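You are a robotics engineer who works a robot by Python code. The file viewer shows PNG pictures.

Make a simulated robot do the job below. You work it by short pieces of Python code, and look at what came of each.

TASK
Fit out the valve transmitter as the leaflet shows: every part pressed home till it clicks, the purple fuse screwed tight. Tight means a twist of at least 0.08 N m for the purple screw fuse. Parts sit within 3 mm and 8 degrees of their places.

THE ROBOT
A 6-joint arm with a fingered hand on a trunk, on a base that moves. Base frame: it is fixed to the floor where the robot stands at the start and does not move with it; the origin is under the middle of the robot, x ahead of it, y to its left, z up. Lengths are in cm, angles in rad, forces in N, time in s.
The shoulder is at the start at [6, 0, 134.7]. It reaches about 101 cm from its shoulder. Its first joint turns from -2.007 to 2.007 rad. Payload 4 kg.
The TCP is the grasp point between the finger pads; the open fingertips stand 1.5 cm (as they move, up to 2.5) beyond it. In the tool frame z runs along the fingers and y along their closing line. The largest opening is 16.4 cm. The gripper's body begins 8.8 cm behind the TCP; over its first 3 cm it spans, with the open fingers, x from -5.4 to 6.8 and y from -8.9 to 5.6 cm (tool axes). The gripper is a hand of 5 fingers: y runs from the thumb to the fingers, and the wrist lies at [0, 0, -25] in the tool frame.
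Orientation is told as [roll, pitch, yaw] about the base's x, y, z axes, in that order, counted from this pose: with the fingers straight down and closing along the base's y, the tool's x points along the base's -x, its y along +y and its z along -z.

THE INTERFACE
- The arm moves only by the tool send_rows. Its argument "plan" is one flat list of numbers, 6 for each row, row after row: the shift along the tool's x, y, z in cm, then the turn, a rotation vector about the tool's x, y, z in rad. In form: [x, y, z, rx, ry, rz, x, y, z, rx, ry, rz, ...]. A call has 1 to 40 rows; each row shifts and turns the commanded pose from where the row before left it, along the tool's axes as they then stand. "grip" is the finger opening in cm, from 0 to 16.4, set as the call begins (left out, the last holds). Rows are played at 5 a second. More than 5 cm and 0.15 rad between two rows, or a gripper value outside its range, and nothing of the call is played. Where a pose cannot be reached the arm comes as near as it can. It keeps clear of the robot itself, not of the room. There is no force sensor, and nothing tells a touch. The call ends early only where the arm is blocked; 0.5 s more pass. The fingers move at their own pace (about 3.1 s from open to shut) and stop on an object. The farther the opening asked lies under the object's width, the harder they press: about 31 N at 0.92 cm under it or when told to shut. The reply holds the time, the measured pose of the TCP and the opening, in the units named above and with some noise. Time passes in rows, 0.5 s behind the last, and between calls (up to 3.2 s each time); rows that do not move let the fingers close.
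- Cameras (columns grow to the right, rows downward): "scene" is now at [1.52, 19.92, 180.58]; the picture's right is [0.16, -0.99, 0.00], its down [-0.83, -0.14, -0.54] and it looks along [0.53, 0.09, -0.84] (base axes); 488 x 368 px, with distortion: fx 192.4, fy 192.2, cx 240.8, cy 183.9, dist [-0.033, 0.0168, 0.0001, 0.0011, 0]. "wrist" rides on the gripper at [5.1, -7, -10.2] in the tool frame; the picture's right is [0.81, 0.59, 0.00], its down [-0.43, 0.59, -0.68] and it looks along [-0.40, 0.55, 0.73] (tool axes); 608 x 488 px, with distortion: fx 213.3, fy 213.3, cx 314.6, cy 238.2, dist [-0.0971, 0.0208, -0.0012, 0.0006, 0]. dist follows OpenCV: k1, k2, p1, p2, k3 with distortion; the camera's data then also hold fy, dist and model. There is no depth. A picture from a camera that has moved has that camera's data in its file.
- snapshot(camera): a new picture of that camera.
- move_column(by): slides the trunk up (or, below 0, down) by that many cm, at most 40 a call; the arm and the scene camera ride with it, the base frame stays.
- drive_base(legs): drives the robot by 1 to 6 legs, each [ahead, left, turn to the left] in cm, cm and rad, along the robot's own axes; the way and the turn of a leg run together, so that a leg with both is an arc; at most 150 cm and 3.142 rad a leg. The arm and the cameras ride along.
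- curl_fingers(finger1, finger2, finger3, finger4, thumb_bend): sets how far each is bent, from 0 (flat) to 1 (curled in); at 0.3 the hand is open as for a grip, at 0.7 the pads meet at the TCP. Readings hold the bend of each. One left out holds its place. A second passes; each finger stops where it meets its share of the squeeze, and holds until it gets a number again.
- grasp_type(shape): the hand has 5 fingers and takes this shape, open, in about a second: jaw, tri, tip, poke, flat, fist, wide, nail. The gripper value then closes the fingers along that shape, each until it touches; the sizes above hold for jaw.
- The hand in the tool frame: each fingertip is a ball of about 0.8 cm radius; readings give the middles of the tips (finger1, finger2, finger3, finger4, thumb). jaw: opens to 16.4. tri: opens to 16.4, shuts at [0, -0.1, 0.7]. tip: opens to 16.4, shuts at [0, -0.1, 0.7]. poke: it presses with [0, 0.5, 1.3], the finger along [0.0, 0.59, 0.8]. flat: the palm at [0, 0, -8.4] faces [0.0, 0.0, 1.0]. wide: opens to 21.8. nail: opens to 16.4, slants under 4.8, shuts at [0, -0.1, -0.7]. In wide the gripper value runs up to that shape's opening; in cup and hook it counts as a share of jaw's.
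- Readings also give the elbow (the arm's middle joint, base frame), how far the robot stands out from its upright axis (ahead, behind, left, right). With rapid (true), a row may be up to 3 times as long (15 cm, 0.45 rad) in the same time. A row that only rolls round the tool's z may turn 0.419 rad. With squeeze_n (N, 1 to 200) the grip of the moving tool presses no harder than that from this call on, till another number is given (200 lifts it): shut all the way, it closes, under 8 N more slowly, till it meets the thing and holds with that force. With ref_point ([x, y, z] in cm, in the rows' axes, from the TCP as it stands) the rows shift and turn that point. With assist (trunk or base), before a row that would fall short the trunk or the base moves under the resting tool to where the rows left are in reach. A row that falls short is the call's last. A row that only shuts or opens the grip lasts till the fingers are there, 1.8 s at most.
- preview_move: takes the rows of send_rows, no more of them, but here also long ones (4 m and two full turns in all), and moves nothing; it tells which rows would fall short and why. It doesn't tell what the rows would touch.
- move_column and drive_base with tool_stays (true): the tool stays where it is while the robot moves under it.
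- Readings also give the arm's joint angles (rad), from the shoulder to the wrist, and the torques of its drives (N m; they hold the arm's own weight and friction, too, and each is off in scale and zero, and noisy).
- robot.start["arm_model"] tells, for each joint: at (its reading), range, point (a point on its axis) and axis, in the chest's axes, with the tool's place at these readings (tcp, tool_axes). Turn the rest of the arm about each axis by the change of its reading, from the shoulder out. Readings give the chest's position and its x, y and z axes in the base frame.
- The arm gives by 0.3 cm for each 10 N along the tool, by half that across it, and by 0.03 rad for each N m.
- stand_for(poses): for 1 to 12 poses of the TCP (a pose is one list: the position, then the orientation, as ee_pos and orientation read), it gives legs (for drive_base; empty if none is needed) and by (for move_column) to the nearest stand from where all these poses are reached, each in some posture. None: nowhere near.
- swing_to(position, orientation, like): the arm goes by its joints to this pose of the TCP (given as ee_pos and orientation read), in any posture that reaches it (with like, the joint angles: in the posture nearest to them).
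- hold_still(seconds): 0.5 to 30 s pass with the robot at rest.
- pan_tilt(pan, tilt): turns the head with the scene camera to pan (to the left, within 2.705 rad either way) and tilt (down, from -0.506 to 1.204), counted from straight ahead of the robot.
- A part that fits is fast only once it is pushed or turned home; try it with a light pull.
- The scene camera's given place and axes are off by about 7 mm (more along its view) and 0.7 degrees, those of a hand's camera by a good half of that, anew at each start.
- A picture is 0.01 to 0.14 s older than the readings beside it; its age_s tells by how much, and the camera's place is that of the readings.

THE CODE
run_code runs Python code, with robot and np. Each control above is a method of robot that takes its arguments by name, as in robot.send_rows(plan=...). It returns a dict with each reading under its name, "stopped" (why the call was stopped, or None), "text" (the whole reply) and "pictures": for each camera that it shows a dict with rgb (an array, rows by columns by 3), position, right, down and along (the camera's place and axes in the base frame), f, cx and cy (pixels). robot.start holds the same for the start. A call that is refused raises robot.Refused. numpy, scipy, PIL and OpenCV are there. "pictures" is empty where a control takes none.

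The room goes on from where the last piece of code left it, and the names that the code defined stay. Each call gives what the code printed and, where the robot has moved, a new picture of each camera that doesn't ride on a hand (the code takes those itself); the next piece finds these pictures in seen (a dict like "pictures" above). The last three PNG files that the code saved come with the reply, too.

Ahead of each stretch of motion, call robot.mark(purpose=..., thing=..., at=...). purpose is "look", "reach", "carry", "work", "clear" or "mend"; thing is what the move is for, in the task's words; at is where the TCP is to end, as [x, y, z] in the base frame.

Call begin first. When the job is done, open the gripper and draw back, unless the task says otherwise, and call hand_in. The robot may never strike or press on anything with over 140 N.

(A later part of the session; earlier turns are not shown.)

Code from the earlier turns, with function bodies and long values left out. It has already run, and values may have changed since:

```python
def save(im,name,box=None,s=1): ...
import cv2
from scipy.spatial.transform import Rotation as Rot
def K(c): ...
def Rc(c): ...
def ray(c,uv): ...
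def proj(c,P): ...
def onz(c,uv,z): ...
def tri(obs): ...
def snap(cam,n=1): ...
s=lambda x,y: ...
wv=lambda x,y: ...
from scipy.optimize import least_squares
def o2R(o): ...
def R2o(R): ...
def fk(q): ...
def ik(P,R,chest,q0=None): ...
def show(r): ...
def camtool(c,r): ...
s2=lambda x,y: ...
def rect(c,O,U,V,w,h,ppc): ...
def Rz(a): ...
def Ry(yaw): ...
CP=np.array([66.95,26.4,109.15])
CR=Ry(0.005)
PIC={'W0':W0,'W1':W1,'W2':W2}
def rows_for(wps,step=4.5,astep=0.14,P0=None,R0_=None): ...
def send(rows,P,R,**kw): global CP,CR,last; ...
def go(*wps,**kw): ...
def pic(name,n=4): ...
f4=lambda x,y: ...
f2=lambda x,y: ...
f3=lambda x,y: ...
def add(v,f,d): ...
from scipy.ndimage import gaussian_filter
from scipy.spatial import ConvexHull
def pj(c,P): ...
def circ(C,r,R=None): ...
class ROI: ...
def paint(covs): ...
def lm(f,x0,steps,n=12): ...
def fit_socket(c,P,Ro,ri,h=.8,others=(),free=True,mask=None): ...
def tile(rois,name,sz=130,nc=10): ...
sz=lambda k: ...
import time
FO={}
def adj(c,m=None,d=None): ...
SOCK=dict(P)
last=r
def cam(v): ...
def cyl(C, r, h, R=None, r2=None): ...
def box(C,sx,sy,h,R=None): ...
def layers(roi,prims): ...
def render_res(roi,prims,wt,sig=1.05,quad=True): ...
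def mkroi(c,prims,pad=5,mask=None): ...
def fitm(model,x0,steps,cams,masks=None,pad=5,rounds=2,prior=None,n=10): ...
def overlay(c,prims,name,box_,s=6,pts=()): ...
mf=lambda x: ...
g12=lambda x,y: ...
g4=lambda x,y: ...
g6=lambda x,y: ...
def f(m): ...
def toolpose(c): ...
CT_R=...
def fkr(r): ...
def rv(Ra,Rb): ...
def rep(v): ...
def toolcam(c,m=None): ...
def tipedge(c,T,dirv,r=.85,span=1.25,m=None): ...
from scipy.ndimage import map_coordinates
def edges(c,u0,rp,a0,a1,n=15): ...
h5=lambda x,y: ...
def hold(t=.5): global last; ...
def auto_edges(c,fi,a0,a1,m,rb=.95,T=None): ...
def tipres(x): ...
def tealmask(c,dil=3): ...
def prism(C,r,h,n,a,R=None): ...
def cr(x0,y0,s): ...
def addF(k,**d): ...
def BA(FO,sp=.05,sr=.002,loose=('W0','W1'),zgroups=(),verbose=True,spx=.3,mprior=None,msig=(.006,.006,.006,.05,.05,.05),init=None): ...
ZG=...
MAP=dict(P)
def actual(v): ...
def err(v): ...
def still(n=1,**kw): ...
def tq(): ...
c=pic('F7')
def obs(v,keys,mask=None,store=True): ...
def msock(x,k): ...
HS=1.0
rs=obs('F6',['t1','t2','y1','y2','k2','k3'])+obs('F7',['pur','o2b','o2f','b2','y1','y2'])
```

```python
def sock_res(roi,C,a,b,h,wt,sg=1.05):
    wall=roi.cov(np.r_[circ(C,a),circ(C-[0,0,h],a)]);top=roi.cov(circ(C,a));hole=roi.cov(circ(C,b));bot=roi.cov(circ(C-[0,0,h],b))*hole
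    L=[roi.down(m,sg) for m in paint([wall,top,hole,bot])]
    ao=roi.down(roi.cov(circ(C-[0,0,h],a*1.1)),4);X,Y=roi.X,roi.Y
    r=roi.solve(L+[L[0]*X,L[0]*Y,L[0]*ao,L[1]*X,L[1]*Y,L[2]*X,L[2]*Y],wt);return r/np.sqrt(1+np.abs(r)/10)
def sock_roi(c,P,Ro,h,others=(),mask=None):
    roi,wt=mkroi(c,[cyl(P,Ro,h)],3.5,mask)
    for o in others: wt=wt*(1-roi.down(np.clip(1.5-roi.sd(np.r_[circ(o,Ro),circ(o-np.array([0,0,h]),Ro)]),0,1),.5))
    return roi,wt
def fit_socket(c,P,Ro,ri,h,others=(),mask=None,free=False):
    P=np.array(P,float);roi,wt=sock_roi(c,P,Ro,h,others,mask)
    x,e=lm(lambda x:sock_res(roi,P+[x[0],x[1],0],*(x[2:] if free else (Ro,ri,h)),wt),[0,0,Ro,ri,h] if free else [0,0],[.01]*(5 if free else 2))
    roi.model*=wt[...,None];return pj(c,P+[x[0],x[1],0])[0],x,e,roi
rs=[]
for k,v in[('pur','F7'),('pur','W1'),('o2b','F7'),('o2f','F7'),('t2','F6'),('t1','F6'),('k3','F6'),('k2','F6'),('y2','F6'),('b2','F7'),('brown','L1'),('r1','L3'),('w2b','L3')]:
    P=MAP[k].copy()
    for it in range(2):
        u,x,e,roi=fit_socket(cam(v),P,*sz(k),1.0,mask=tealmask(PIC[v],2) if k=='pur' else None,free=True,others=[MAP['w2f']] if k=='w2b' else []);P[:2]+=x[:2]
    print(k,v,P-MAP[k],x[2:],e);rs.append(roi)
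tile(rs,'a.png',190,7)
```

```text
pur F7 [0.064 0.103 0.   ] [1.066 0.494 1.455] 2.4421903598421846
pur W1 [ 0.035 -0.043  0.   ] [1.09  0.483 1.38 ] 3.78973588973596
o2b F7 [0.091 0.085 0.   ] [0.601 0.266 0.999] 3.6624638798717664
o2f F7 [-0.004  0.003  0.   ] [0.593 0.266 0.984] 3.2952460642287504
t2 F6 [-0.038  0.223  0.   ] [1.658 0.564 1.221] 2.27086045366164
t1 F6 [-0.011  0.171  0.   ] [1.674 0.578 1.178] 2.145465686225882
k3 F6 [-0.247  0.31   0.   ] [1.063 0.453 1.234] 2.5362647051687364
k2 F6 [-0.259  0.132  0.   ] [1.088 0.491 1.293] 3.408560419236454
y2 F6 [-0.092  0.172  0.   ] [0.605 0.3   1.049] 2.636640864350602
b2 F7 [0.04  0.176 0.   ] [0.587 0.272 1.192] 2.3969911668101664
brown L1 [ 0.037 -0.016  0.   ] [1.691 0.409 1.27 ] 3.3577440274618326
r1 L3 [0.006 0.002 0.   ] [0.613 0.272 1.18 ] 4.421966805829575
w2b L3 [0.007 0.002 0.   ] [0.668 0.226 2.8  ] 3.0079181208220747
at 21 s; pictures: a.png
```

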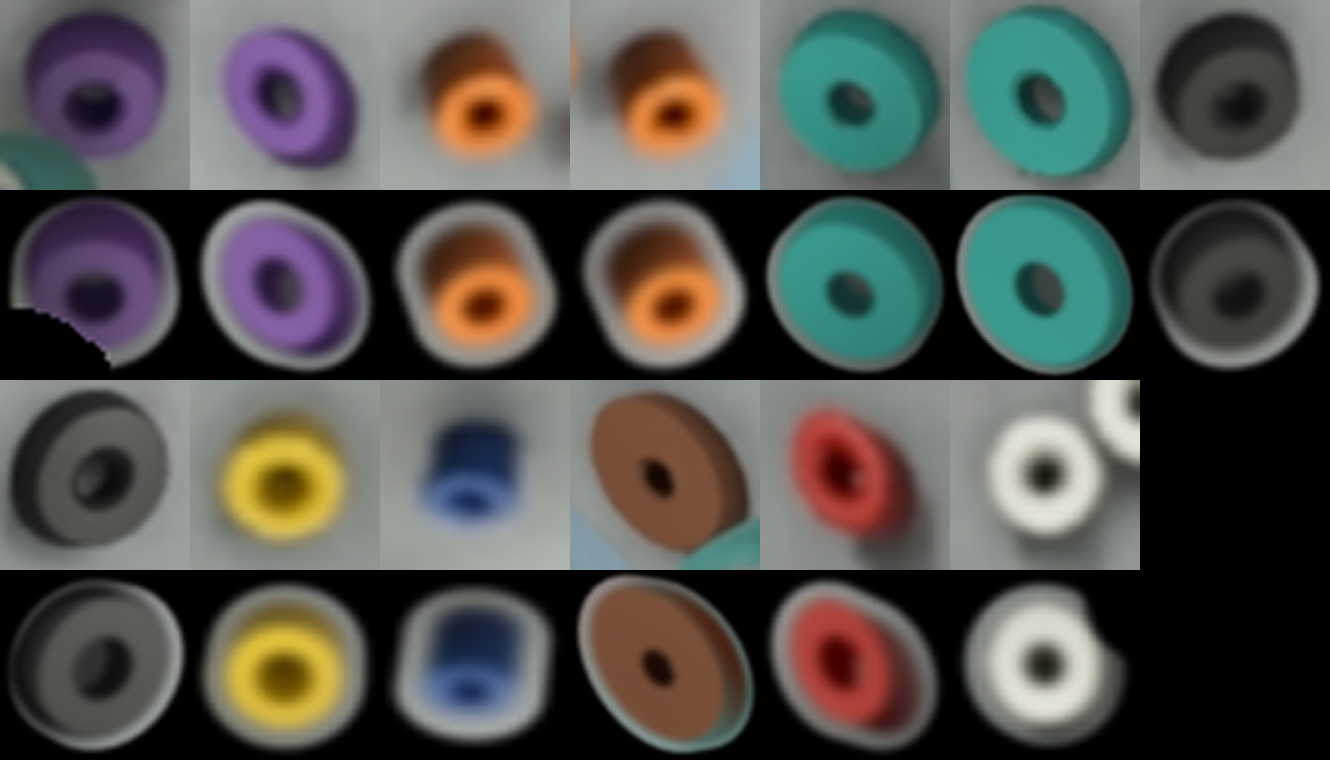

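```python
SZ=dict(pur=(1.07,.49,1.4),o=(.6,.265,1.0),w=(.6,.24,1.0),b=(.6,.275,1.15),y=(.6,.285,1.15),r=(.6,.275,1.15),k=(1.08,.48,1.2),t=(1.67,.57,1.2),brown=(1.69,.41,1.25),white=(1.69,.41,1.25))
def obs(v,keys,mask=None,store=True,quiet=False,its=2):
    rois=[]
    for k in keys:
        c=cam(v);P=MAP[k].copy()
        for it in range(its):
            oth=[MAP[k[:2]+('f' if k[2]=='b' else 'b')]+P-MAP[k]] if k[0] in 'wo' and len(k)==3 else []
            u,x,e,roi=fit_socket(c,P,*sz(k),others=oth,mask=mask);P=P+[x[0],x[1],0]
        rois.append(roi)
        if not quiet: print('  ',k,(P-MAP[k])[:2],round(e,1))
        if store: FO[k][v]=u
    return rois
t0=time.time()
for v in('W0','W1','W2','L1','L2','L3','F6','F7'):
    ks=[k for k in SOCK if v in FO[k]]
    obs(v,ks,mask=None,quiet=True)
obs('F7',['pur'],mask=tealmask(PIC['F7'],2));obs('F7',['r1','r2'])
FO['lbBR']['F5']=cr(240,120,4)(765-640,24)
m,D,P=BA(FO,zgroups=ZG,init=MAP,mprior=np.r_[0,0,0,-.27,-.22,.5],msig=(.006,.006,.006,.1,.2,.3))
print(time.time()-t0,'cam in tool',CT_R@m[3:])
for k in P: print(k,P[k])
```

```text
pur [0.069 0.096] 2.5
   r1 [-0.017  0.044] 3.4
   r2 [0.047 0.08 ] 4.0
mount [0.0006, 0.0047, 0.003] [-0.199 -0.286  0.371]
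F1 [ 0.001  0.004 -0.002] [0.003 0.032 0.105] rms 0.23 6
F2b [-0.     0.001 -0.001] [ 0.006 -0.036  0.009] rms 0.2 3
F5 [ 0.001 -0.     0.   ] [0.003 0.044 0.009] rms 0.08 1
F6 [-0.002 -0.001 -0.001] [ 0.032 -0.063 -0.068] rms 0.1 6
F7 [ 0.001  0.001 -0.   ] [-0.028 -0.006  0.014] rms 0.11 8
L1 [ 0.001 -0.001  0.006] [ 0.025 -0.027  0.038] rms 0.21 16
L2 [-0.001 -0.     0.001] [ 0.001  0.042 -0.027] rms 0.33 12
L3 [-0.003  0.001  0.001] [-0.075 -0.038 -0.054] rms 0.23 10
W0 [-0.001 -0.004  0.002] [-0.152 -0.029 -0.102] rms 0.2 12
W1 [-0.005  0.003 -0.001] [-0.12  -0.119  0.051] rms 0.12 20
W2 [ 0.    -0.001 -0.   ] [ 0.025  0.06  -0.005] rms 0.14 19
27.675241470336914 cam in tool [-0.185 -0.085  0.467]
pur [69.046  9.658 92.703]
o1f [61.727 15.55  92.786]
o1b [63.902 15.424 92.78 ]
b1 [69.367 16.249 92.777]
b2 [69.707 23.012 92.769]
brown [76.507 21.244 92.678]
t1 [76.927 29.057 92.67 ]
t2 [77.263 35.233 92.674]
y1 [70.044 29.303 92.799]
y2 [70.216 32.904 92.795]
r1 [70.54  39.003 92.87 ]
r2 [70.81  44.149 92.881]
k1 [63.16  22.522 92.658]
k2 [63.474 28.751 92.655]
k3 [63.796 34.937 92.661]
w1b [64.815 40.858 92.911]
w1f [63.423 40.944 92.911]
w2b [65.055 45.347 92.911]
w2f [63.663 45.417 92.911]
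white [76.161 12.319 92.678]
o2f [61.459 10.517 92.785]
o2b [63.664 10.39  92.779]
lbBR [78.565 55.218 86.955]
lbFR [56.24  55.142 86.948]
or1 [59.234 57.908 89.498]
or2 [59.198 63.857 89.497]
yc2 [67.096 63.149 91.177]
fuse [75.086 59.087 88.873]
at 21 s; pictures: none, as the robot has not moved
```

```python
MOUNT=m;VD=D;MAP=dict(P)
def tc(v): return toolcam(PIC[v],MOUNT)
RT=np.diag([1.,-1,-1])  # "up" frame within the tool frame
def Rt(a,b,yaw=0): return Rot.from_rotvec([a,b,0]).as_matrix()@RT@Rz(yaw)
best=[]
for a in(0,.3):
    x,e,rs=fitm(lambda x:[prism([x[0],x[1],88.87],x[2],x[3],10,x[4])],[75.1,59.1,1.2,1.6,a],[.02,.02,.02,.02,.03],[cam('F3')],masks=[tealmask(PIC['F3'],2)]);print(x,e);best.append((e,x,rs))
e,xb,rs=min(best,key=lambda t:t[0])
p,R=actual('F3');print('fuse in tool at F3',R.T@(np.r_[xb[:2],88.87]-p))
ft=R.T@(np.r_[xb[:2],88.87]-p);d=R.T@np.array([np.cos(xb[4]),np.sin(xb[4]),0]);a0=np.arctan2(-d[1],d[0])
for v in('F3','F4','F5','F6','F7'):
    x,e,r_=fitm(lambda x:[prism(x[:3],xb[2],xb[3],10,x[5],Rt(x[3],x[4]))],[*ft,0,0,a0],[.02,.02,.03,.02,.02,.03],[tc(v)],masks=[tealmask(PIC[v],2)],pad=4);print(v,x,e);rs+=r_
tile(rs,'a.png',200,6)
```

```text
[75.235 59.003  1.181  1.58   0.   ] 4.311715842398276
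[75.239 59.01   1.185  1.57   0.04 ] 4.357451480986633
fuse in tool at F3 [ 0.25  -0.063  0.118]
F3 [ 0.217  0.012  0.228 -0.014 -0.016  2.65 ] 4.2572538417383905
F4 [-0.506  1.227  2.291  0.222 -0.07   2.681] 5.404855022597263
F5 [-0.086  0.851  1.19  -0.058  0.024  2.636] 5.439346828898329
F6 [0.252 0.009 0.518 0.301 0.083 2.896] 5.59256099170549
F7 [ 0.025  0.339  0.487 -0.06   0.095  2.622] 5.148716510133724
at 21 s; pictures: a.png
```

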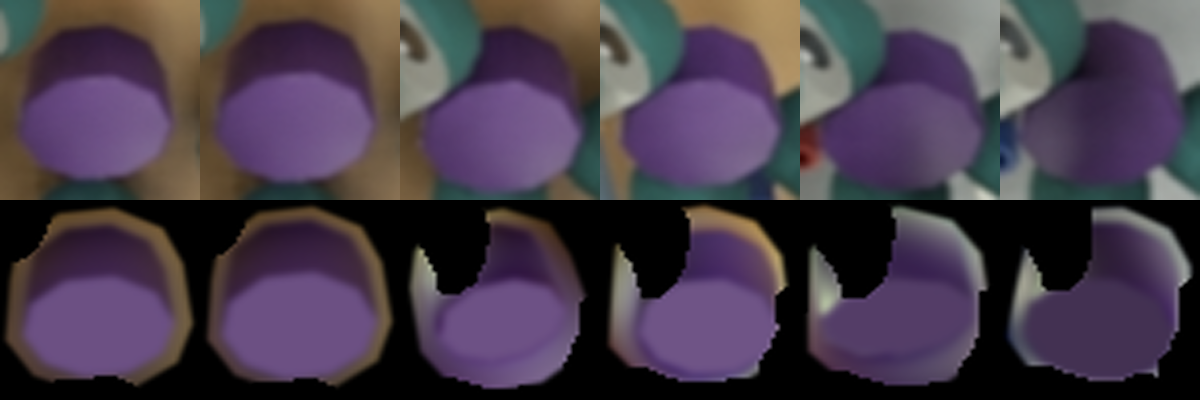

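```python
from scipy.ndimage import spline_filter
def prim_edges(prim,cp,n=4):
    """list of (P_a,P_b) visible edge segments: top rim, silhouette; for boxes all visible creases"""
    kind,t,b,nz=prim;N=len(t);ctr=(t.mean(0)+b.mean(0))/2;vis=[]
    for i in range(N):
        j=(i+1)%N;nn=np.cross(t[j]-t[i],b[i]-t[i]);m=(t[i]+t[j]+b[i]+b[j])/4
        if nn@(m-ctr)<0: nn=-nn
        vis.append(nn@(cp-m)>0)
    tv=(cp-t.mean(0))@nz>0;bv=(cp-b.mean(0))@nz<0;E=[]
    for i in range(N):
        j=(i+1)%N
        if tv or vis[i]: E.append(('t',i,'t',j))
        if vis[i] or bv: E.append(('b',i,'b',j))
        if vis[i]!=vis[i-1] or (kind=='box' and vis[i]): E.append(('t',i,'b',i))
    return E
def efit(model,x0,sig,cams,masks=None,rng=(3,2,1.5),keep=None,gmin=4,name=None,s=7,spx=.5,x_prior=None,occl=True):
    x=np.array(x0,float);xp=x.copy() if x_prior is None else np.array(x_prior,float);sig=np.array(sig,float)
    ims=[[spline_filter(gaussian_filter(c['rgb'][...,k].astype(float),.5),3) for k in range(3)] for c in cams]
    for R_ in rng:
        pr=model(x);data=[]
        for ci,c in enumerate(cams):
            S=[];hulls=[ConvexHull(pj(c,np.r_[p[1],p[2]]),qhull_options='QJ').equations for p in pr]
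            for pi,p in enumerate(pr):
                g={'t':p[1],'b':p[2]}
                for e in prim_edges(p,c['position']):
                    if keep and not keep(pi,e): continue
                    A,B=g[e[0]][e[1]],g[e[2]][e[3]];ua,ub=pj(c,np.array([A,B]));L=np.linalg.norm(ub-ua)
                    if L<1e-3: continue
                    marg=2.0 if p[0]=='box' else (1.5 if e[0]!=e[2] else 0)
                    if L<2*marg+.5: continue
                    n=max(1,int((L-2*marg)/1.5));nn=np.array([-(ub-ua)[1],(ub-ua)[0]])/L
                    for f_ in (marg+(np.arange(n)+.5)/n*(L-2*marg))/L:
                        u=pj(c,A+(B-A)*f_)[0]
                        if occl and any((H[:,:2]@u+H[:,2]).max()<1.0 for H in hulls[pi+1:]): continue
                        S.append((pi,e,f_,u,nn))
            if not S: data.append([]);continue
            U=np.array([q[3] for q in S]);Nn=np.array([q[4] for q in S]);ss=np.arange(-R_-.4,R_+.41,.2)
            XY=U[:,None]+Nn[:,None]*ss[None,:,None]
            V=np.stack([map_coordinates(im,[XY[...,1],XY[...,0]],order=3,prefilter=False,mode='nearest') for im in ims[ci]],-1)
            G=np.linalg.norm(np.gradient(V,axis=1),axis=-1)/.2;out=[]
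            for q,g_ in zip(S,G):
                i=1+np.argmax(g_[1:-1])
                if i in(1,len(ss)-2) or g_[i]<gmin: continue
                d=ss[i]+.2*.5*(g_[i-1]-g_[i+1])/(g_[i-1]-2*g_[i]+g_[i+1]);u=q[3]+q[4]*d
                if not(2<u[0]<605 and 2<u[1]<485): continue
                if masks is not None and masks[ci] is not None and masks[ci][int(round(q[3][1])),int(round(q[3][0]))]<.5: continue
                out.append((q[0],q[1],q[2],u,q[4],min(1,g_[i]/15)))
            data.append(out)
        def f(x,sep=False):
            pr=model(x);r=[]
            for c,out in zip(cams,data):
                if not out: continue
                P=np.array([pr[pi][1 if e[0]=='t' else 2][e[1]]*(1-f_)+pr[pi][1 if e[2]=='t' else 2][e[3]]*f_ for pi,e,f_,u,nn,w in out])
                r.append(((pj(c,P)-np.array([o[3] for o in out]))*np.array([o[4] for o in out])).sum(1)*np.array([o[5] for o in out])/spx)
            return np.concatenate(r) if sep else np.r_[np.concatenate(r),(x-xp)/sig*2]
        for k in range(3):
            r=f(x,True);w=np.r_[1/np.sqrt(1+r**2),np.ones(len(x))]
            x=least_squares(lambda y:f(y)*w,x,diff_step=None,max_nfev=4).x
    r=f(x,True);ims_=[]
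    for c,out in zip(cams,data):
        uv=pj(c,np.vstack([np.r_[p[1],p[2]] for p in model(x)]));x0_,y0_=np.maximum((uv.min(0)-8).astype(int),0);x1_,y1_=(uv.max(0)+9).astype(int)
        I=overlay(c,model(x),None,(x0_,y0_,x1_,y1_),s)
        for o in out: cv2.circle(I,tuple(int(a) for a in (o[3]-[x0_,y0_]+.5)*s),1,(255,255,0),-1)
        ims_.append(I)
    return x,(round(float(np.median(np.abs(r))*spx),2),len(r)),ims_
def mont(ims,name,W=1500):
    rows=[[]];w=0
    for I in ims:
        if w+I.shape[1]>W and rows[-1]: rows.append([]);w=0
        rows[-1].append(I);w+=I.shape[1]
    out=[]
    for r in rows:
        H=max(I.shape[0] for I in r);R_=np.hstack([np.pad(I,((0,H-I.shape[0]),(0,0),(0,0))) for I in r]);out.append(R_)
    Wm=max(r.shape[1] for r in out);save(np.vstack([np.pad(r,((0,0),(0,Wm-r.shape[1]),(0,0))) for r in out]),name)
def polymask(*polys):
    m=np.ones((488,608),np.uint8)
    for p in polys: cv2.fillPoly(m,[np.array(p,np.int32)],0)
    return m.astype(float)
def thumbmask(v,r=1.15):
    c=PIC[v];T=np.array(c['r']['fingertips'][4]);t=tc(v);m=np.ones((488,608),np.uint8)
    for a in np.linspace(0,1,6):
        Q=T+a*np.array([0,-2.2,-3.]);u=pj(t,Q)[0];cv2.circle(m,(int(round(u[0])),int(round(u[1]))),int(round(213*r/np.linalg.norm(Q-t['position']))),0,-1)
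    return m.astype(float)
ims=[]
x,e,I=efit(lambda x:[prism(np.r_[x[:2],.118],x[2],x[3],10,x[4],RT)],[.25,-.06,1.18,1.58,2.65],[1,1,1,1,1],[tc('F3')]);print(x,e);ims+=I;xb=x
for v in('F3','F4','F5','F6','F7'):
    x,e,I=efit(lambda x:[prism(x[:3],xb[2],xb[3],10,x[5],Rt(x[3],x[4]))],[.25,-.03,.118,0,0,xb[4]],[1,1,.1,.03,.03,1],[tc(v)],masks=[thumbmask(v)]);print(v,x,e);ims+=I
mont(ims,'a.png')
```

```text
[ 0.191 -0.065  1.215  1.555  2.639] (0.21, 111)
F3 [ 0.185 -0.072  0.12  -0.013  0.006  2.644] (0.19, 104)
F4 [ 0.231  0.005  0.133 -0.009  0.007  2.634] (0.08, 71)
F5 [ 0.221  0.117  0.122 -0.014  0.003  2.653] (0.07, 85)
F6 [ 0.211  0.079  0.089 -0.018  0.007  2.625] (0.12, 82)
F7 [ 0.213  0.109  0.103  0.005 -0.001  2.627] (0.13, 70)
at 21 s; pictures: a.png
```

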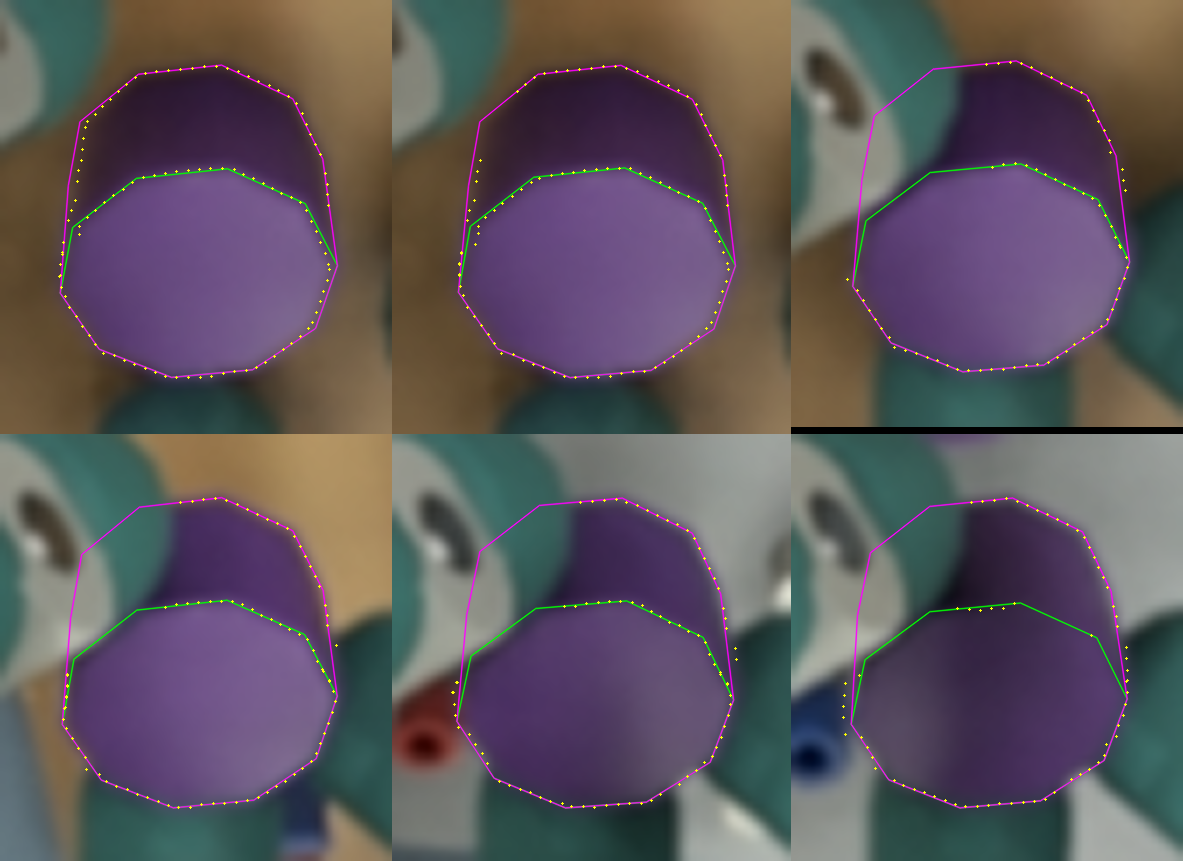

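```python
def loc(v,keys,masks={},sp=.08,sr=.002,extra={}):
    VD[v]=np.zeros(6);rs=[]
    for k in keys: FO.setdefault(k,{});rs+=obs(v,[k],mask=masks.get(k),quiet=True)
    U=np.array([FO[k][v] for k in keys]+[u for k,u in extra.items()]);P=np.array([MAP[k] for k in keys]+[MAP[k] for k in extra])
    f=lambda d:np.r_[(pj(adj(PIC[v],MOUNT,d),P)-U).ravel()/.25,d[:3]/sr,d[3:]/sp]
    s_=least_squares(f,np.zeros(6),loss='soft_l1',f_scale=1.5);VD[v]=s_.x
    print('loc',v,np.round(s_.x[:3],4),s_.x[3:],'res px',np.round(f(s_.x)[:-6]*.25,1));return rs
def inworld(v,pt):
    p,R=actual(v);return p+R@np.array(pt)
FB=np.array([.215,.10,1.7])
print(inworld('F7',FB),MAP['pur'])
d=MAP['pur']-inworld('F7',FB)
go((CP+[d[0],d[1],-1.5],None,1.5),(CP+[d[0],d[1],-2.9],None,.7));c=pic('F8');rep('F8');print(tq(),last['fingertips'])
rs=loc('F8',['o2b','o2f','b2','y1']);print(inworld('F8',FB)-MAP['pur'])
save(overlay(cam('F8'),[cyl(MAP['pur'],1.07,1.4),cyl(MAP['pur'],.49,.01)],None,(220,130,440,330),6),'a.png')
```

```text
[68.81   9.589 97.293] [69.046  9.658 92.703]
t 22.0 cmd [69.436  9.769 96.1  ] err [ 0.024 -0.079 -0.01 ] rot err [-0.005  0.004 -0.001] grip 1.9 
F8 cam-cmd [-0.009 -0.027  0.003] [-0.004  0.003 -0.002] | ee-cam [ 0.033 -0.052 -0.013] [-0.001  0.001  0.001] | fk-cam [-0.088 -0.158  0.096] [-0.    -0.002 -0.001]
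[-0.72, -19.7, -0.17, -5.73, 0.02, -0.14, 0.36] [[8.87, -2.99, 0.52], [1.1, 1.48, 0.66], [-0.97, 1.35, 0.57], [-9.4, -2.98, 0.3], [-0.01, -1.79, 0.67]]
loc F8 [0.001 0.001 0.001] [-0.104  0.017  0.037] res px [ 0.1 -0.1 -0.1  0.1  0.2  0.  -0.1  0. ]
[ 0.047 -0.003  1.747]
at 22 s; pictures: scene, a.png
```

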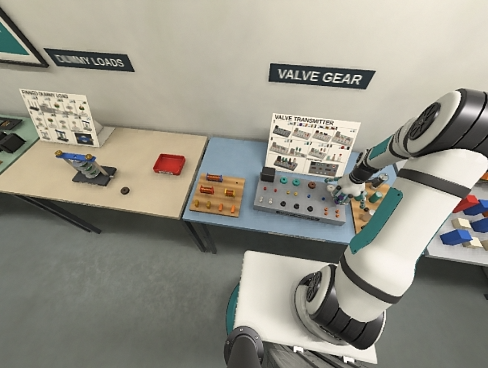

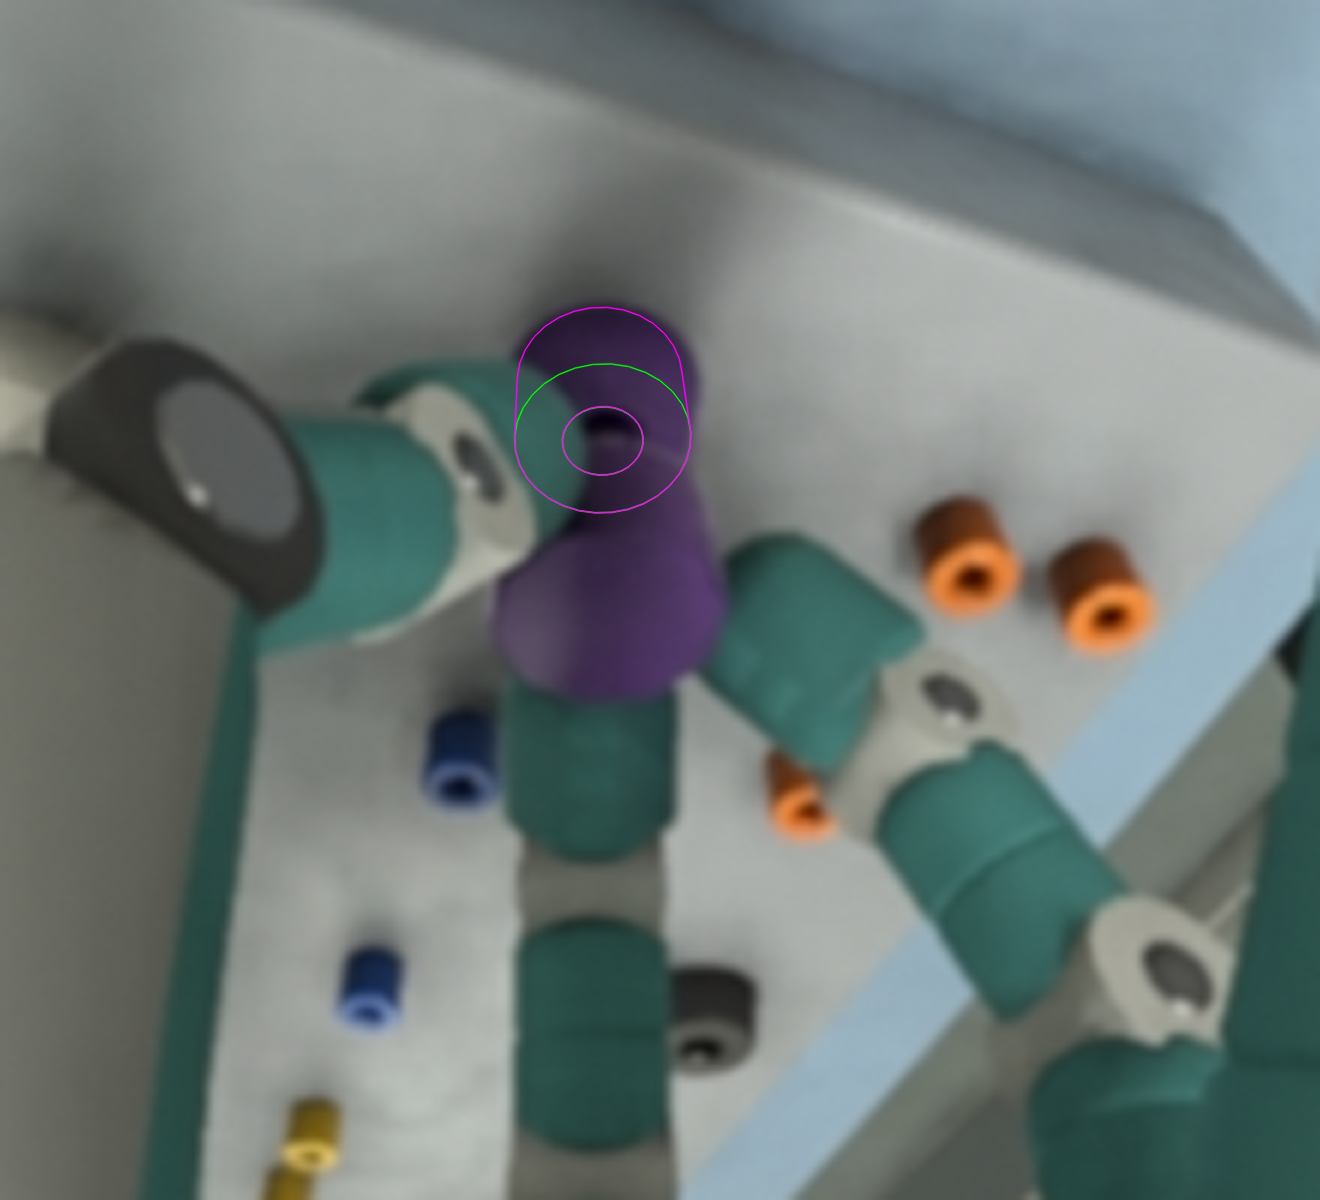

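```python
robot.mark(purpose='work',thing='purple screw fuse',at=[69.3,9.7,94.4])
def fuse_in_hand(v,x0=[.215,.1,.115,0,0,2.635]):
    x,e,I=efit(lambda x:[prism(x[:3],1.215,1.555,10,x[5],Rt(x[3],x[4]))],x0,[.3,.3,.15,.03,.03,1],[tc(v)],masks=[thumbmask(v)]);print('fuse in hand',x,e);return x,I
go((CP+[-.06,0,-1.2],None,.3));c=pic('F9');rep('F9');print(tq(),last['fingertips'])
rs=loc('F9',['o2b','o2f','b2','y1']);print(inworld('F9',FB)-MAP['pur']);x,I=fuse_in_hand('F9')
save(overlay(cam('F9'),[cyl(MAP['pur'],1.07,1.4)],None,(220,130,440,330),6),'a.png')
```

```text
t 23.3 cmd [69.376  9.769 94.9  ] err [-0.136 -0.109  0.07 ] rot err [-0.006  0.004 -0.003] grip 1.93 
F9 cam-cmd [-0.132 -0.11   0.165] [-0.005  0.002  0.001] | ee-cam [-0.004  0.002 -0.095] [-0.001  0.002 -0.004] | fk-cam [ 0.025 -0.102 -0.038] [ 0.    -0.001 -0.005]
[-1.78, -18.83, -0.1, -4.07, 0.19, 0.13, 0.28] [[8.87, -2.99, 0.52], [1.11, 1.38, 0.79], [-0.93, 1.34, 0.55], [-9.4, -2.98, 0.3], [0.03, -1.75, 0.71]]
loc F9 [ 0.001  0.    -0.002] [-0.01   0.076  0.039] res px [ 0.1  0.  -0.1  0.1  0.3 -0.1 -0.4  0. ]
[-0.019 -0.026  0.709]
fuse in hand [ 0.315 -0.062 -0.028 -0.004  0.     2.693] (0.23, 66)
at 23 s; pictures: scene, a.png
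```

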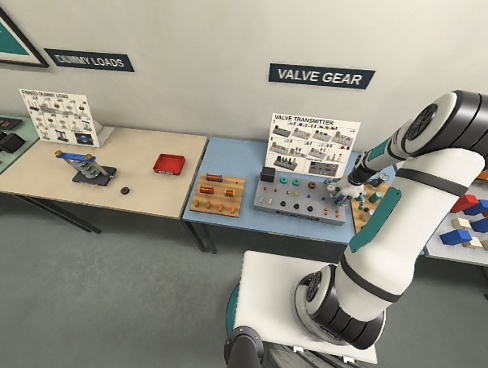

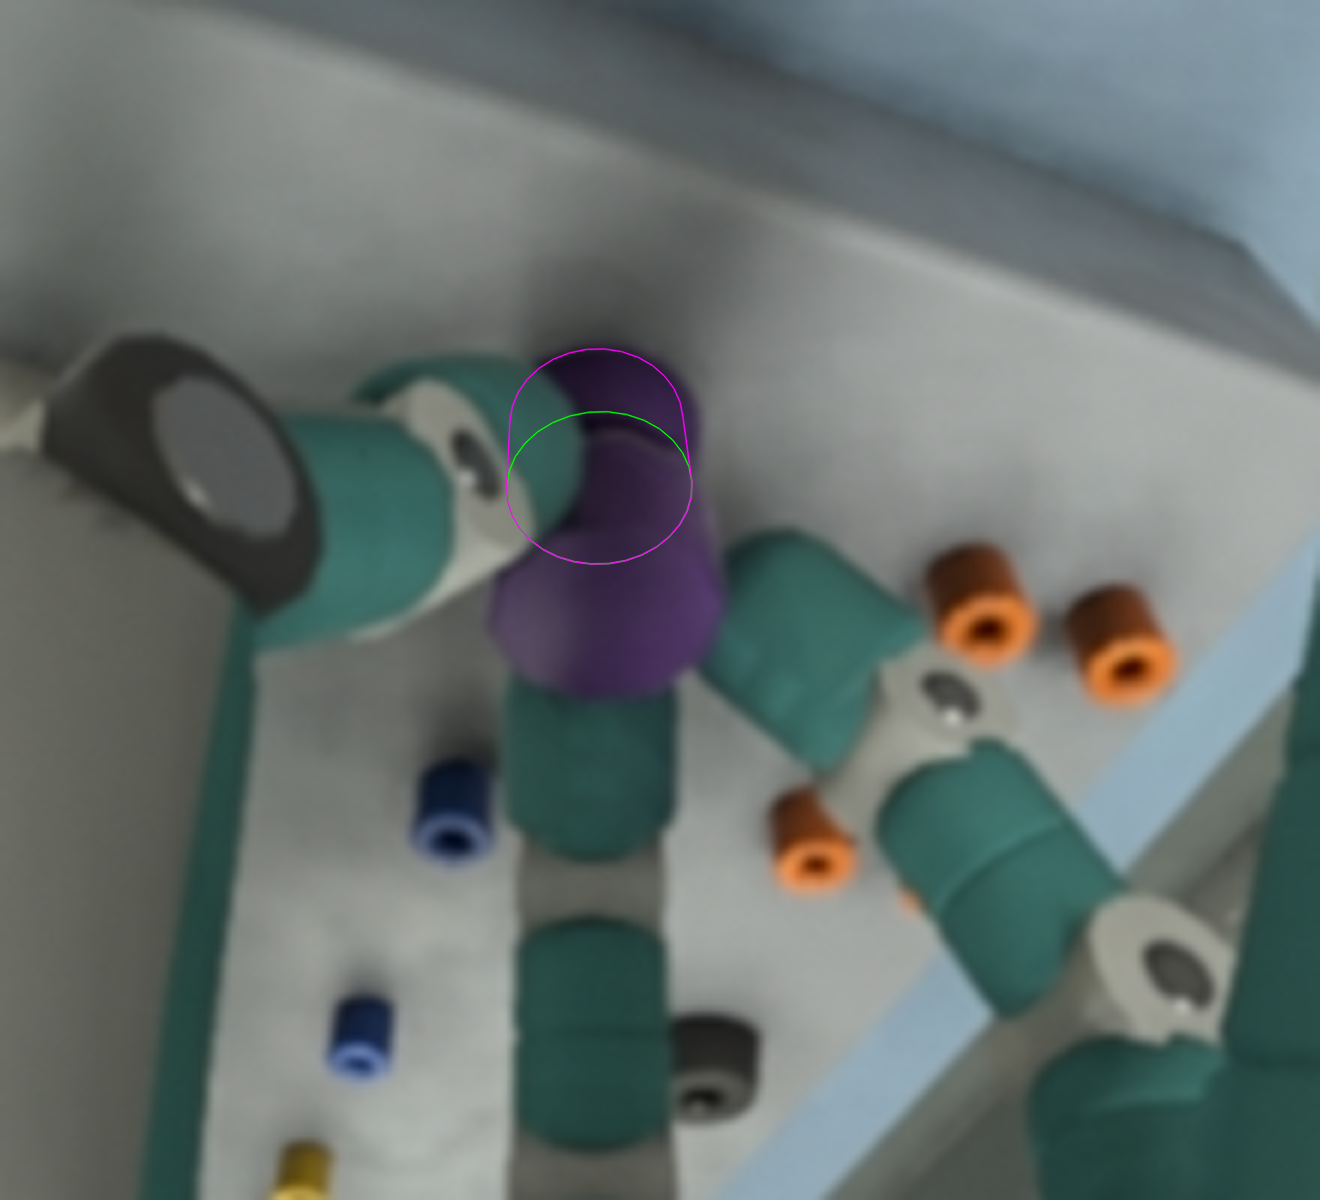

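```python
last=robot.curl_fingers(finger1=0,finger4=0,finger2=0.8,finger3=0.8,thumb_bend=0.8);print(last['fingertips'],last['bend'],last['grip_width'],last['shape'],tq(),last['ee_pos'])
c=pic('F10');x,I=fuse_in_hand('F10');rep('F10')
save(overlay(cam('F10'),[cyl(MAP['pur'],1.07,1.4)],None,(220,130,440,330),5),'a.png')
```

```text
[[10.96, -3.61, -1.06], [1.27, 1.47, 0.81], [-0.93, 1.25, 0.59], [-10.56, -3.45, -0.66], [0.04, -2.05, 0.73]] [0.09, 0.64, 0.67, 0.12, 0.66] 9.76 fingers [0.73, -19.07, -0.43, -5.94, -0.11, -0.07, 0.17] [69.21, 9.89, 94.89]
fuse in hand [ 0.39  -0.159  0.008  0.003  0.008  2.656] (0.19, 79)
F10 cam-cmd [-0.119  0.03   0.136] [-0.006  0.003 -0.001] | ee-cam [-0.047  0.092 -0.146] [ 0.    -0.002 -0.   ] | fk-cam [-0.097 -0.077 -0.038] [ 0.002 -0.001 -0.002]
at 24 s; pictures: scene, a.png
```

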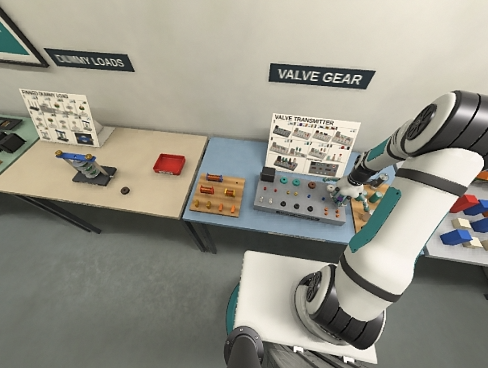

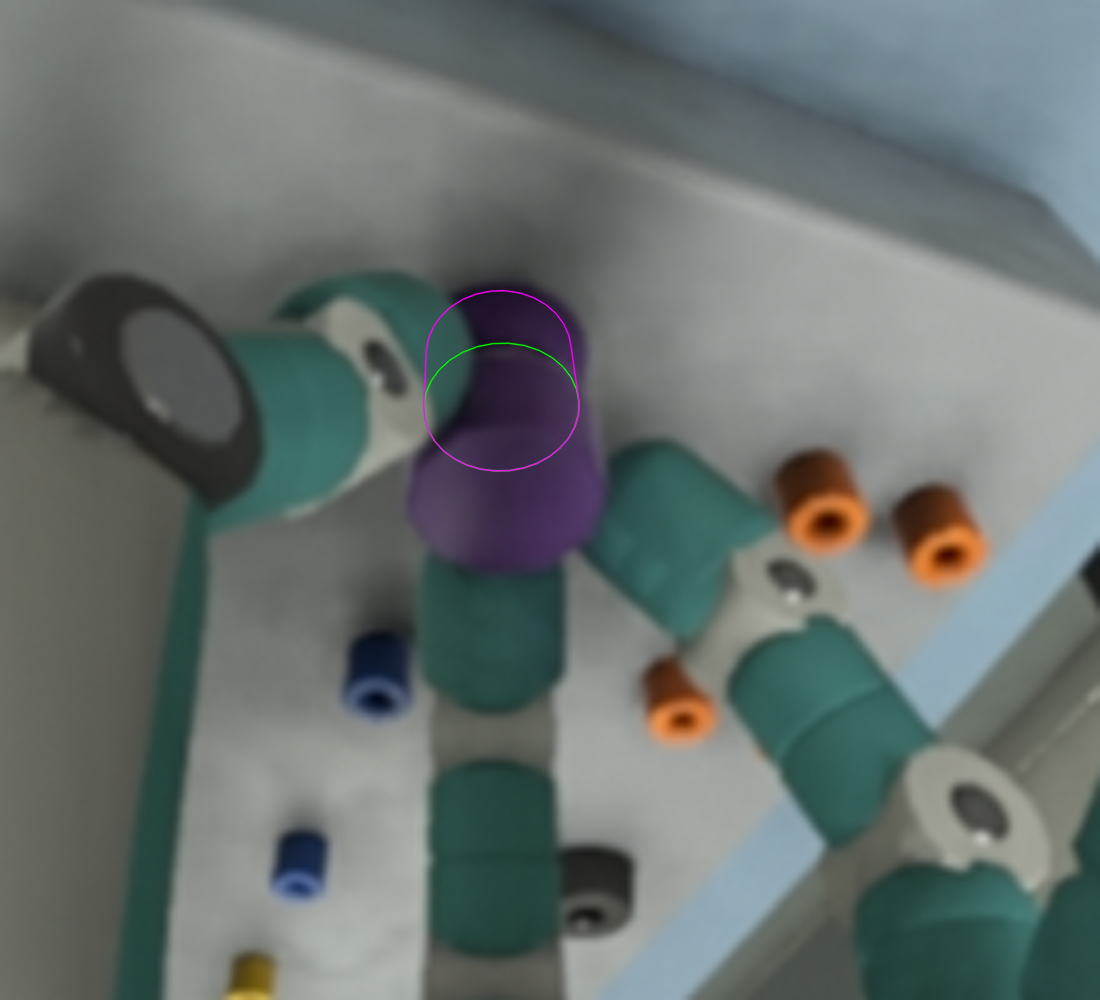

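```python
def spin(ang,ref,dz=0,astep=.145,**kw):
    n=int(np.ceil(abs(ang)/astep));ref=np.array(ref,float);ctr=CP+CR@ref;wps=[]
    for i in range(1,n+1):
        R=CR@Rz(ang*i/n);wps.append((ctr-R@ref+[0,0,dz*i/n],R))
    rows,P,R=rows_for(wps,astep=.149);return send(rows,P,R,**kw)
spin(2.0,[.32,-.12,0],dz=-.15);c=pic('F11');rep('F11');print(tq(),last['fingertips'],last['bend'])
x,I=fuse_in_hand('F11',[.33,-.1,.08,0,0,2.66]);print(inworld('F11',x[:3])-MAP['pur'])
save(overlay(cam('F11'),[cyl(MAP['pur'],1.07,1.4)],None,(120,0,520,330),3.5),'a.png');mont(I,'b.png')
```

```text
t 27.4 cmd [69.523  9.213 94.75 ] err [-0.043 -0.113  0.2  ] rot err [-0.005 -0.003 -0.004] grip 9.7 
F11 cam-cmd [ 0.052 -0.135  0.06 ] [-0.004 -0.003 -0.002] | ee-cam [-0.096  0.022  0.14 ] [-0.001 -0.    -0.003] | fk-cam [-0.188 -0.073  0.119] [ 0.    -0.002  0.001]
[1.05, -17.72, -0.8, -3.68, -0.38, 0.69, 0.27] [[10.96, -3.61, -1.06], [1.28, 1.58, 0.81], [-0.75, 1.35, 0.6], [-10.92, -3.65, -0.93], [0.04, -2.05, 0.73]] [0.09, 0.63, 0.67, 0.09, 0.66]
fuse in hand [ 0.634 -0.121 -0.093 -0.007  0.017  2.67 ] (0.15, 98)
[ 0.135 -0.069  2.196]
at 27 s; pictures: scene, a.png, b.png
```

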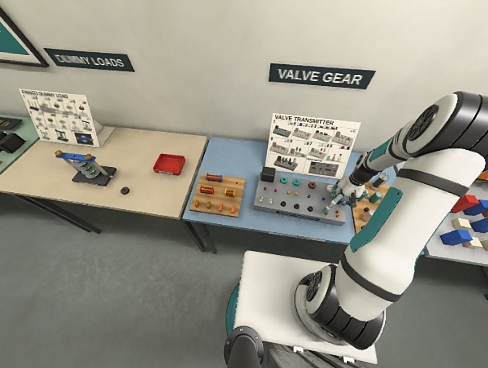

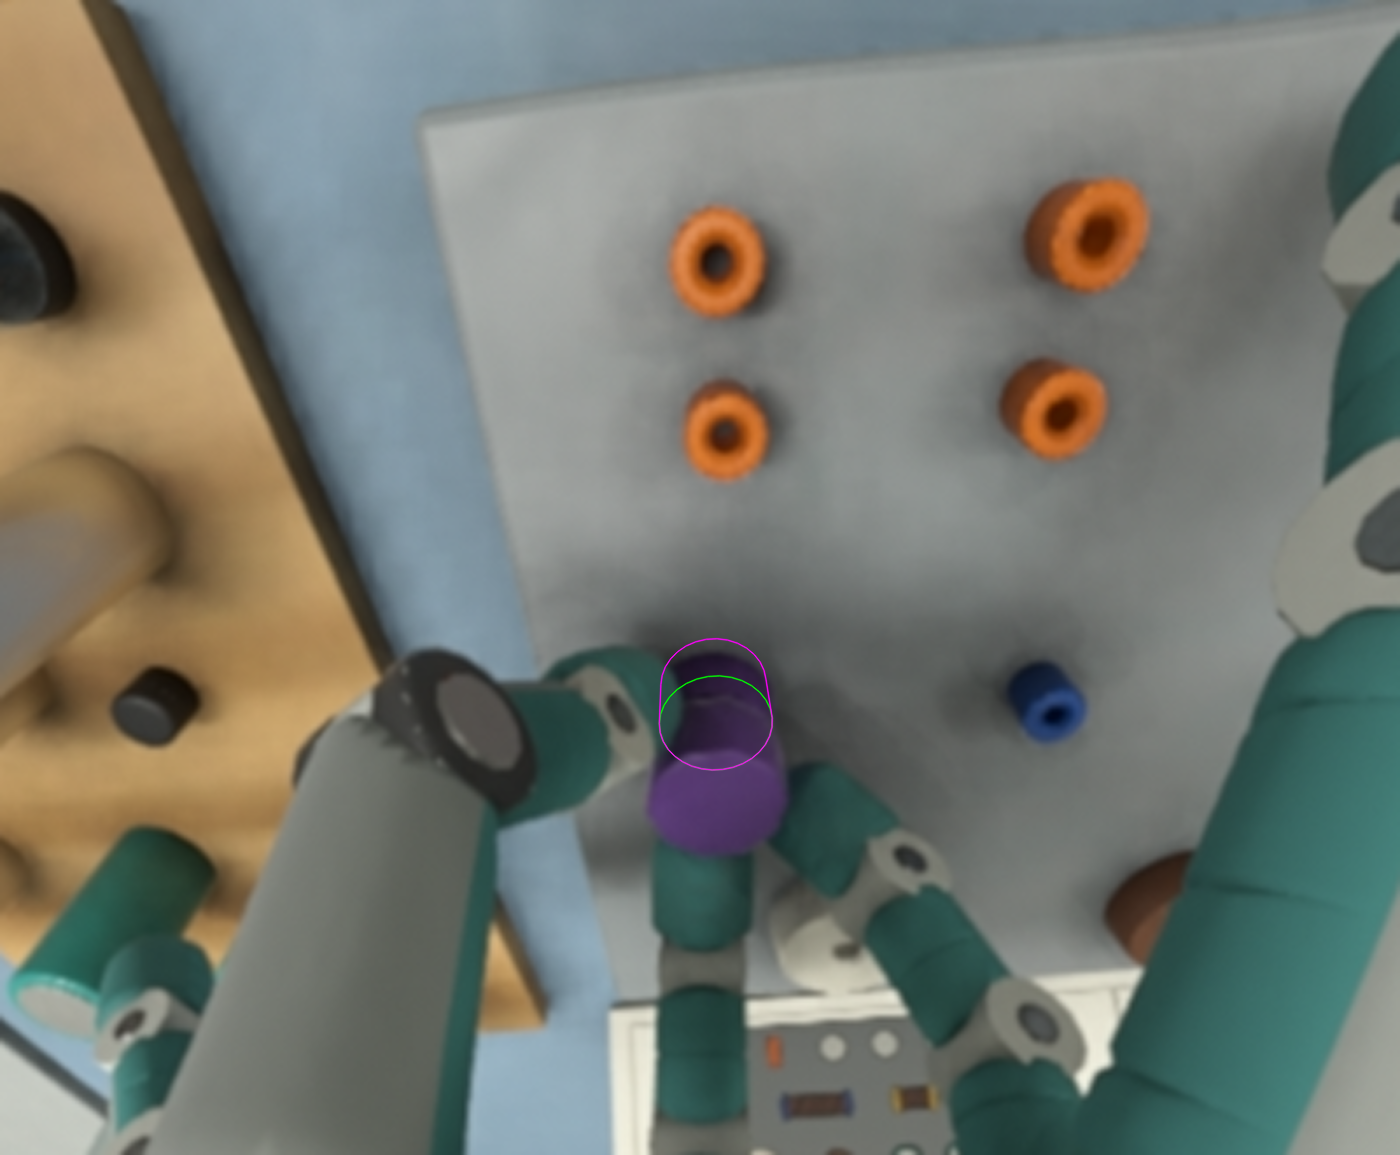

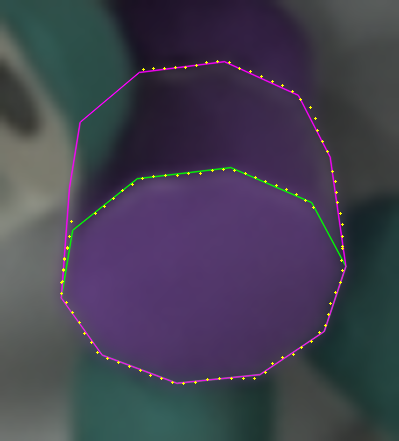

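```python
rs=loc('F11',['o2b','o2f','o1b','o1f','b1']);rs=loc('F10',['o2b','o2f','b2','y1','b1'])
obs('F9',['b1','o1b'],quiet=True)
t0=time.time()
m,D,P=BA(FO,zgroups=ZG,init=MAP,mprior=np.r_[0,0,0,-.27,-.22,.5],msig=(.006,.006,.006,.1,.2,.3),sp=.06)
print(time.time()-t0,'cam in tool',CT_R@m[3:]);MOUNT=m;VD.update(D);MAP.update(P)
for k in('pur','o2b','o2f','o1b','o1f','fuse'): print(k,MAP[k])
def fuse_world(v,ang):
    p,R=actual(v);d=R@RT@np.array([np.cos(ang),np.sin(ang),0]);a=np.arctan2(d[1],d[0])
    x,e,I=efit(lambda x:[prism(x[:3],1.215,1.555,10,x[3])],[*MAP['pur'][:2],p[2]-.05,a],[.03,.03,1,1],[cam(v)],masks=[thumbmask(v)])
    print(v,'top above socket',x[:3]-MAP['pur'],'ang',round(x[3],3),'slip',round(x[3]-a,3),e,'in tool',R.T@(x[:3]-p));return x,I
for v in('F9','F10','F11'): fuse_world(v,2.66)
```

```text
loc F11 [ 0.     0.    -0.005] [-0.28  -0.085  0.275] res px [ 0.  -2.3  0.1  0.2  0.1  0.9 -0.  -5.8 -0.3  0.6]
loc F10 [ 0.001 -0.     0.   ] [-0.037  0.088 -0.041] res px [ 0.1 -0.2 -0.3  0.1  0.3 -0.  -0.2  0.   0.1  0.1]
mount [-0.0012, 0.0061, 0.0025] [-0.356 -0.301  0.321]
F1 [ 0.001  0.004 -0.002] [-0.003  0.035  0.137] rms 0.22 6
F10 [ 0.    -0.001  0.   ] [ 0.003  0.031 -0.051] rms 0.13 5
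F11 [ 0.001 -0.    -0.002] [-0.075 -0.022  0.243] rms 0.93 5
F2b [-0.     0.001 -0.001] [-0.002 -0.032  0.02 ] rms 0.19 3
F5 [ 0.001 -0.     0.   ] [-0.     0.057  0.011] rms 0.07 1
F6 [-0.002 -0.001 -0.001] [ 0.034 -0.106 -0.091] rms 0.1 6
F7 [ 0. -0.  0.] [ 0.005 -0.051  0.   ] rms 0.13 8
F8 [-0.     0.001  0.001] [-0.054 -0.032  0.016] rms 0.1 4
F9 [ 0.     0.    -0.001] [0.019 0.023 0.015] rms 0.14 6
L1 [ 0.001 -0.001  0.006] [ 0.056 -0.013  0.017] rms 0.22 16
L2 [-0.001 -0.001  0.001] [ 0.011  0.064 -0.03 ] rms 0.33 12
L3 [-0.002  0.     0.001] [-0.081 -0.041 -0.053] rms 0.22 10
W0 [-0.002 -0.005  0.003] [-0.036 -0.004 -0.206] rms 0.23 12
W1 [-0.004  0.002 -0.   ] [-0.081 -0.132 -0.028] rms 0.18 20
W2 [ 0.    -0.001  0.   ] [ 0.078  0.093 -0.054] rms 0.22 19
5.900470733642578 cam in tool [-0.286 -0.214  0.44 ]
pur [69.227  9.632 92.695]
o2b [63.88 10.31 92.84]
o2f [61.617 10.447 92.806]
o1b [64.047 15.371 92.78 ]
o1f [61.986 15.485 92.819]
fuse [75.206 59.069 88.912]
F9 top above socket [-0.014 -0.016  2.26 ] ang 0.398 slip -0.02 (0.34, 60) in tool [0.092 0.003 0.127]
F10 top above socket [-0.006 -0.021  2.117] ang 0.39 slip -0.027 (0.34, 77) in tool [ 0.195 -0.103  0.172]
F11 top above socket [-0.004 -0.089  2.312] ang -1.781 slip -0.195 (0.57, 79) in tool [ 0.569 -0.023  0.043]
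at 27 s; pictures: none, as the robot has not moved
```

```python
def loc(v,keys,masks={},sp=.08,sr=.002,extra={},passes=2,quiet=False):
    VD[v]=np.zeros(6)
    for it in range(passes):
        rs=[]
        for k in keys: FO.setdefault(k,{});rs+=obs(v,[k],mask=masks.get(k),quiet=True,its=2)
        U=np.array([FO[k][v] for k in keys]+[u for k,u in extra.items()]);P=np.array([MAP[k] for k in keys]+[MAP[k] for k in extra])
        f=lambda d:np.r_[(pj(adj(PIC[v],MOUNT,d),P)-U).ravel()/.25,d[:3]/sr,d[3:]/sp]
        s_=least_squares(f,VD[v],loss='soft_l1',f_scale=1.5);VD[v]=s_.x
    if not quiet: print('loc',v,np.round(s_.x[:3],4),s_.x[3:],'res px',np.round(f(s_.x)[:-6]*.25,1))
    return rs
h35=cr(120,0,3.5)
for k,p_ in dict(o2f=(717,261),o2b=(725,436),o1f=(1098,234),o1b=(1061,413),b1=(1054,713)).items(): FO[k]['F11']=h35(*p_)
def runBA(verbose=True,**kw):
    global MOUNT
    m,D,P=BA(FO,zgroups=ZG,init=MAP,mprior=np.r_[0,0,0,-.27,-.22,.5],msig=(.006,.006,.006,.1,.2,.3),sp=.07,verbose=verbose,**kw)
    print('cam in tool',CT_R@m[3:]);MOUNT=m;VD.update(D);MAP.update(P)
runBA(False)
rs=obs('F11',['o2b','o2f','o1b','o1f','b1']);tile(rs,'a.png',150,5)
runBA()
for k in('pur','o2b','o2f','o1b','o1f','fuse'): print(k,MAP[k])
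for v in('F9','F10','F11'): fuse_world(v,2.66)
```

```text
cam in tool [-0.276 -0.232  0.429]
   o2b [ 0.01  -0.006] 4.1
   o2f [ 0.023 -0.001] 5.1
   o1b [0.04  0.024] 3.2
   o1f [0.03  0.015] 3.7
   b1 [ 0.077 -0.01 ] 2.4
mount [-0.0006, 0.0049, -0.0001] [-0.349 -0.315  0.284]
F1 [ 0.001  0.004 -0.002] [-0.012  0.035  0.149] rms 0.22 6
F10 [-0.    -0.    -0.001] [ 0.012  0.034 -0.058] rms 0.13 5
F11 [-0.    -0.     0.011] [-0.085 -0.024  0.068] rms 0.21 5
F2b [-0.     0.001 -0.001] [ 0.004 -0.048  0.02 ] rms 0.19 3
F5 [ 0.001 -0.     0.   ] [-0.     0.057  0.011] rms 0.05 1
F6 [-0.002 -0.001 -0.001] [ 0.033 -0.135 -0.082] rms 0.09 6
F7 [-0.     0.    -0.001] [-0.007 -0.044 -0.002] rms 0.12 8
F8 [-0.     0.001  0.   ] [-0.059 -0.025  0.016] rms 0.07 4
F9 [-0.     0.    -0.002] [0.029 0.025 0.01 ] rms 0.12 6
L1 [ 0.001 -0.001  0.006] [ 0.069 -0.013  0.033] rms 0.23 16
L2 [-0.001 -0.001  0.   ] [ 0.016  0.072 -0.031] rms 0.33 12
L3 [-0.002 -0.     0.001] [-0.09  -0.043 -0.068] rms 0.22 10
W0 [-0.002 -0.007 -0.   ] [-0.224  0.034 -0.214] rms 0.21 12
W1 [-0.004  0.002 -0.001] [-0.101 -0.118  0.02 ] rms 0.12 20
W2 [ 0.    -0.001 -0.   ] [ 0.085  0.097 -0.018] rms 0.14 19
cam in tool [-0.259 -0.238  0.422]
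pur [69.263  9.556 92.776]
o2b [63.85  10.327 92.759]
o2f [61.643 10.441 92.767]
o1b [64.124 15.296 92.776]
o1f [61.939 15.425 92.781]
fuse [75.231 59.027 88.887]
F9 top above socket [-0.005 -0.014  2.218] ang 0.41 slip -0.007 (0.31, 61) in tool [ 0.135 -0.065  0.082]
F10 top above socket [ 0.001 -0.017  2.085] ang 0.405 slip -0.012 (0.32, 76) in tool [ 0.237 -0.173  0.117]
F11 top above socket [-0.025 -0.013  1.964] ang -1.582 slip -0.009 (0.44, 90) in tool [ 0.477 -0.055  0.136]
at 27 s; pictures: a.png
```

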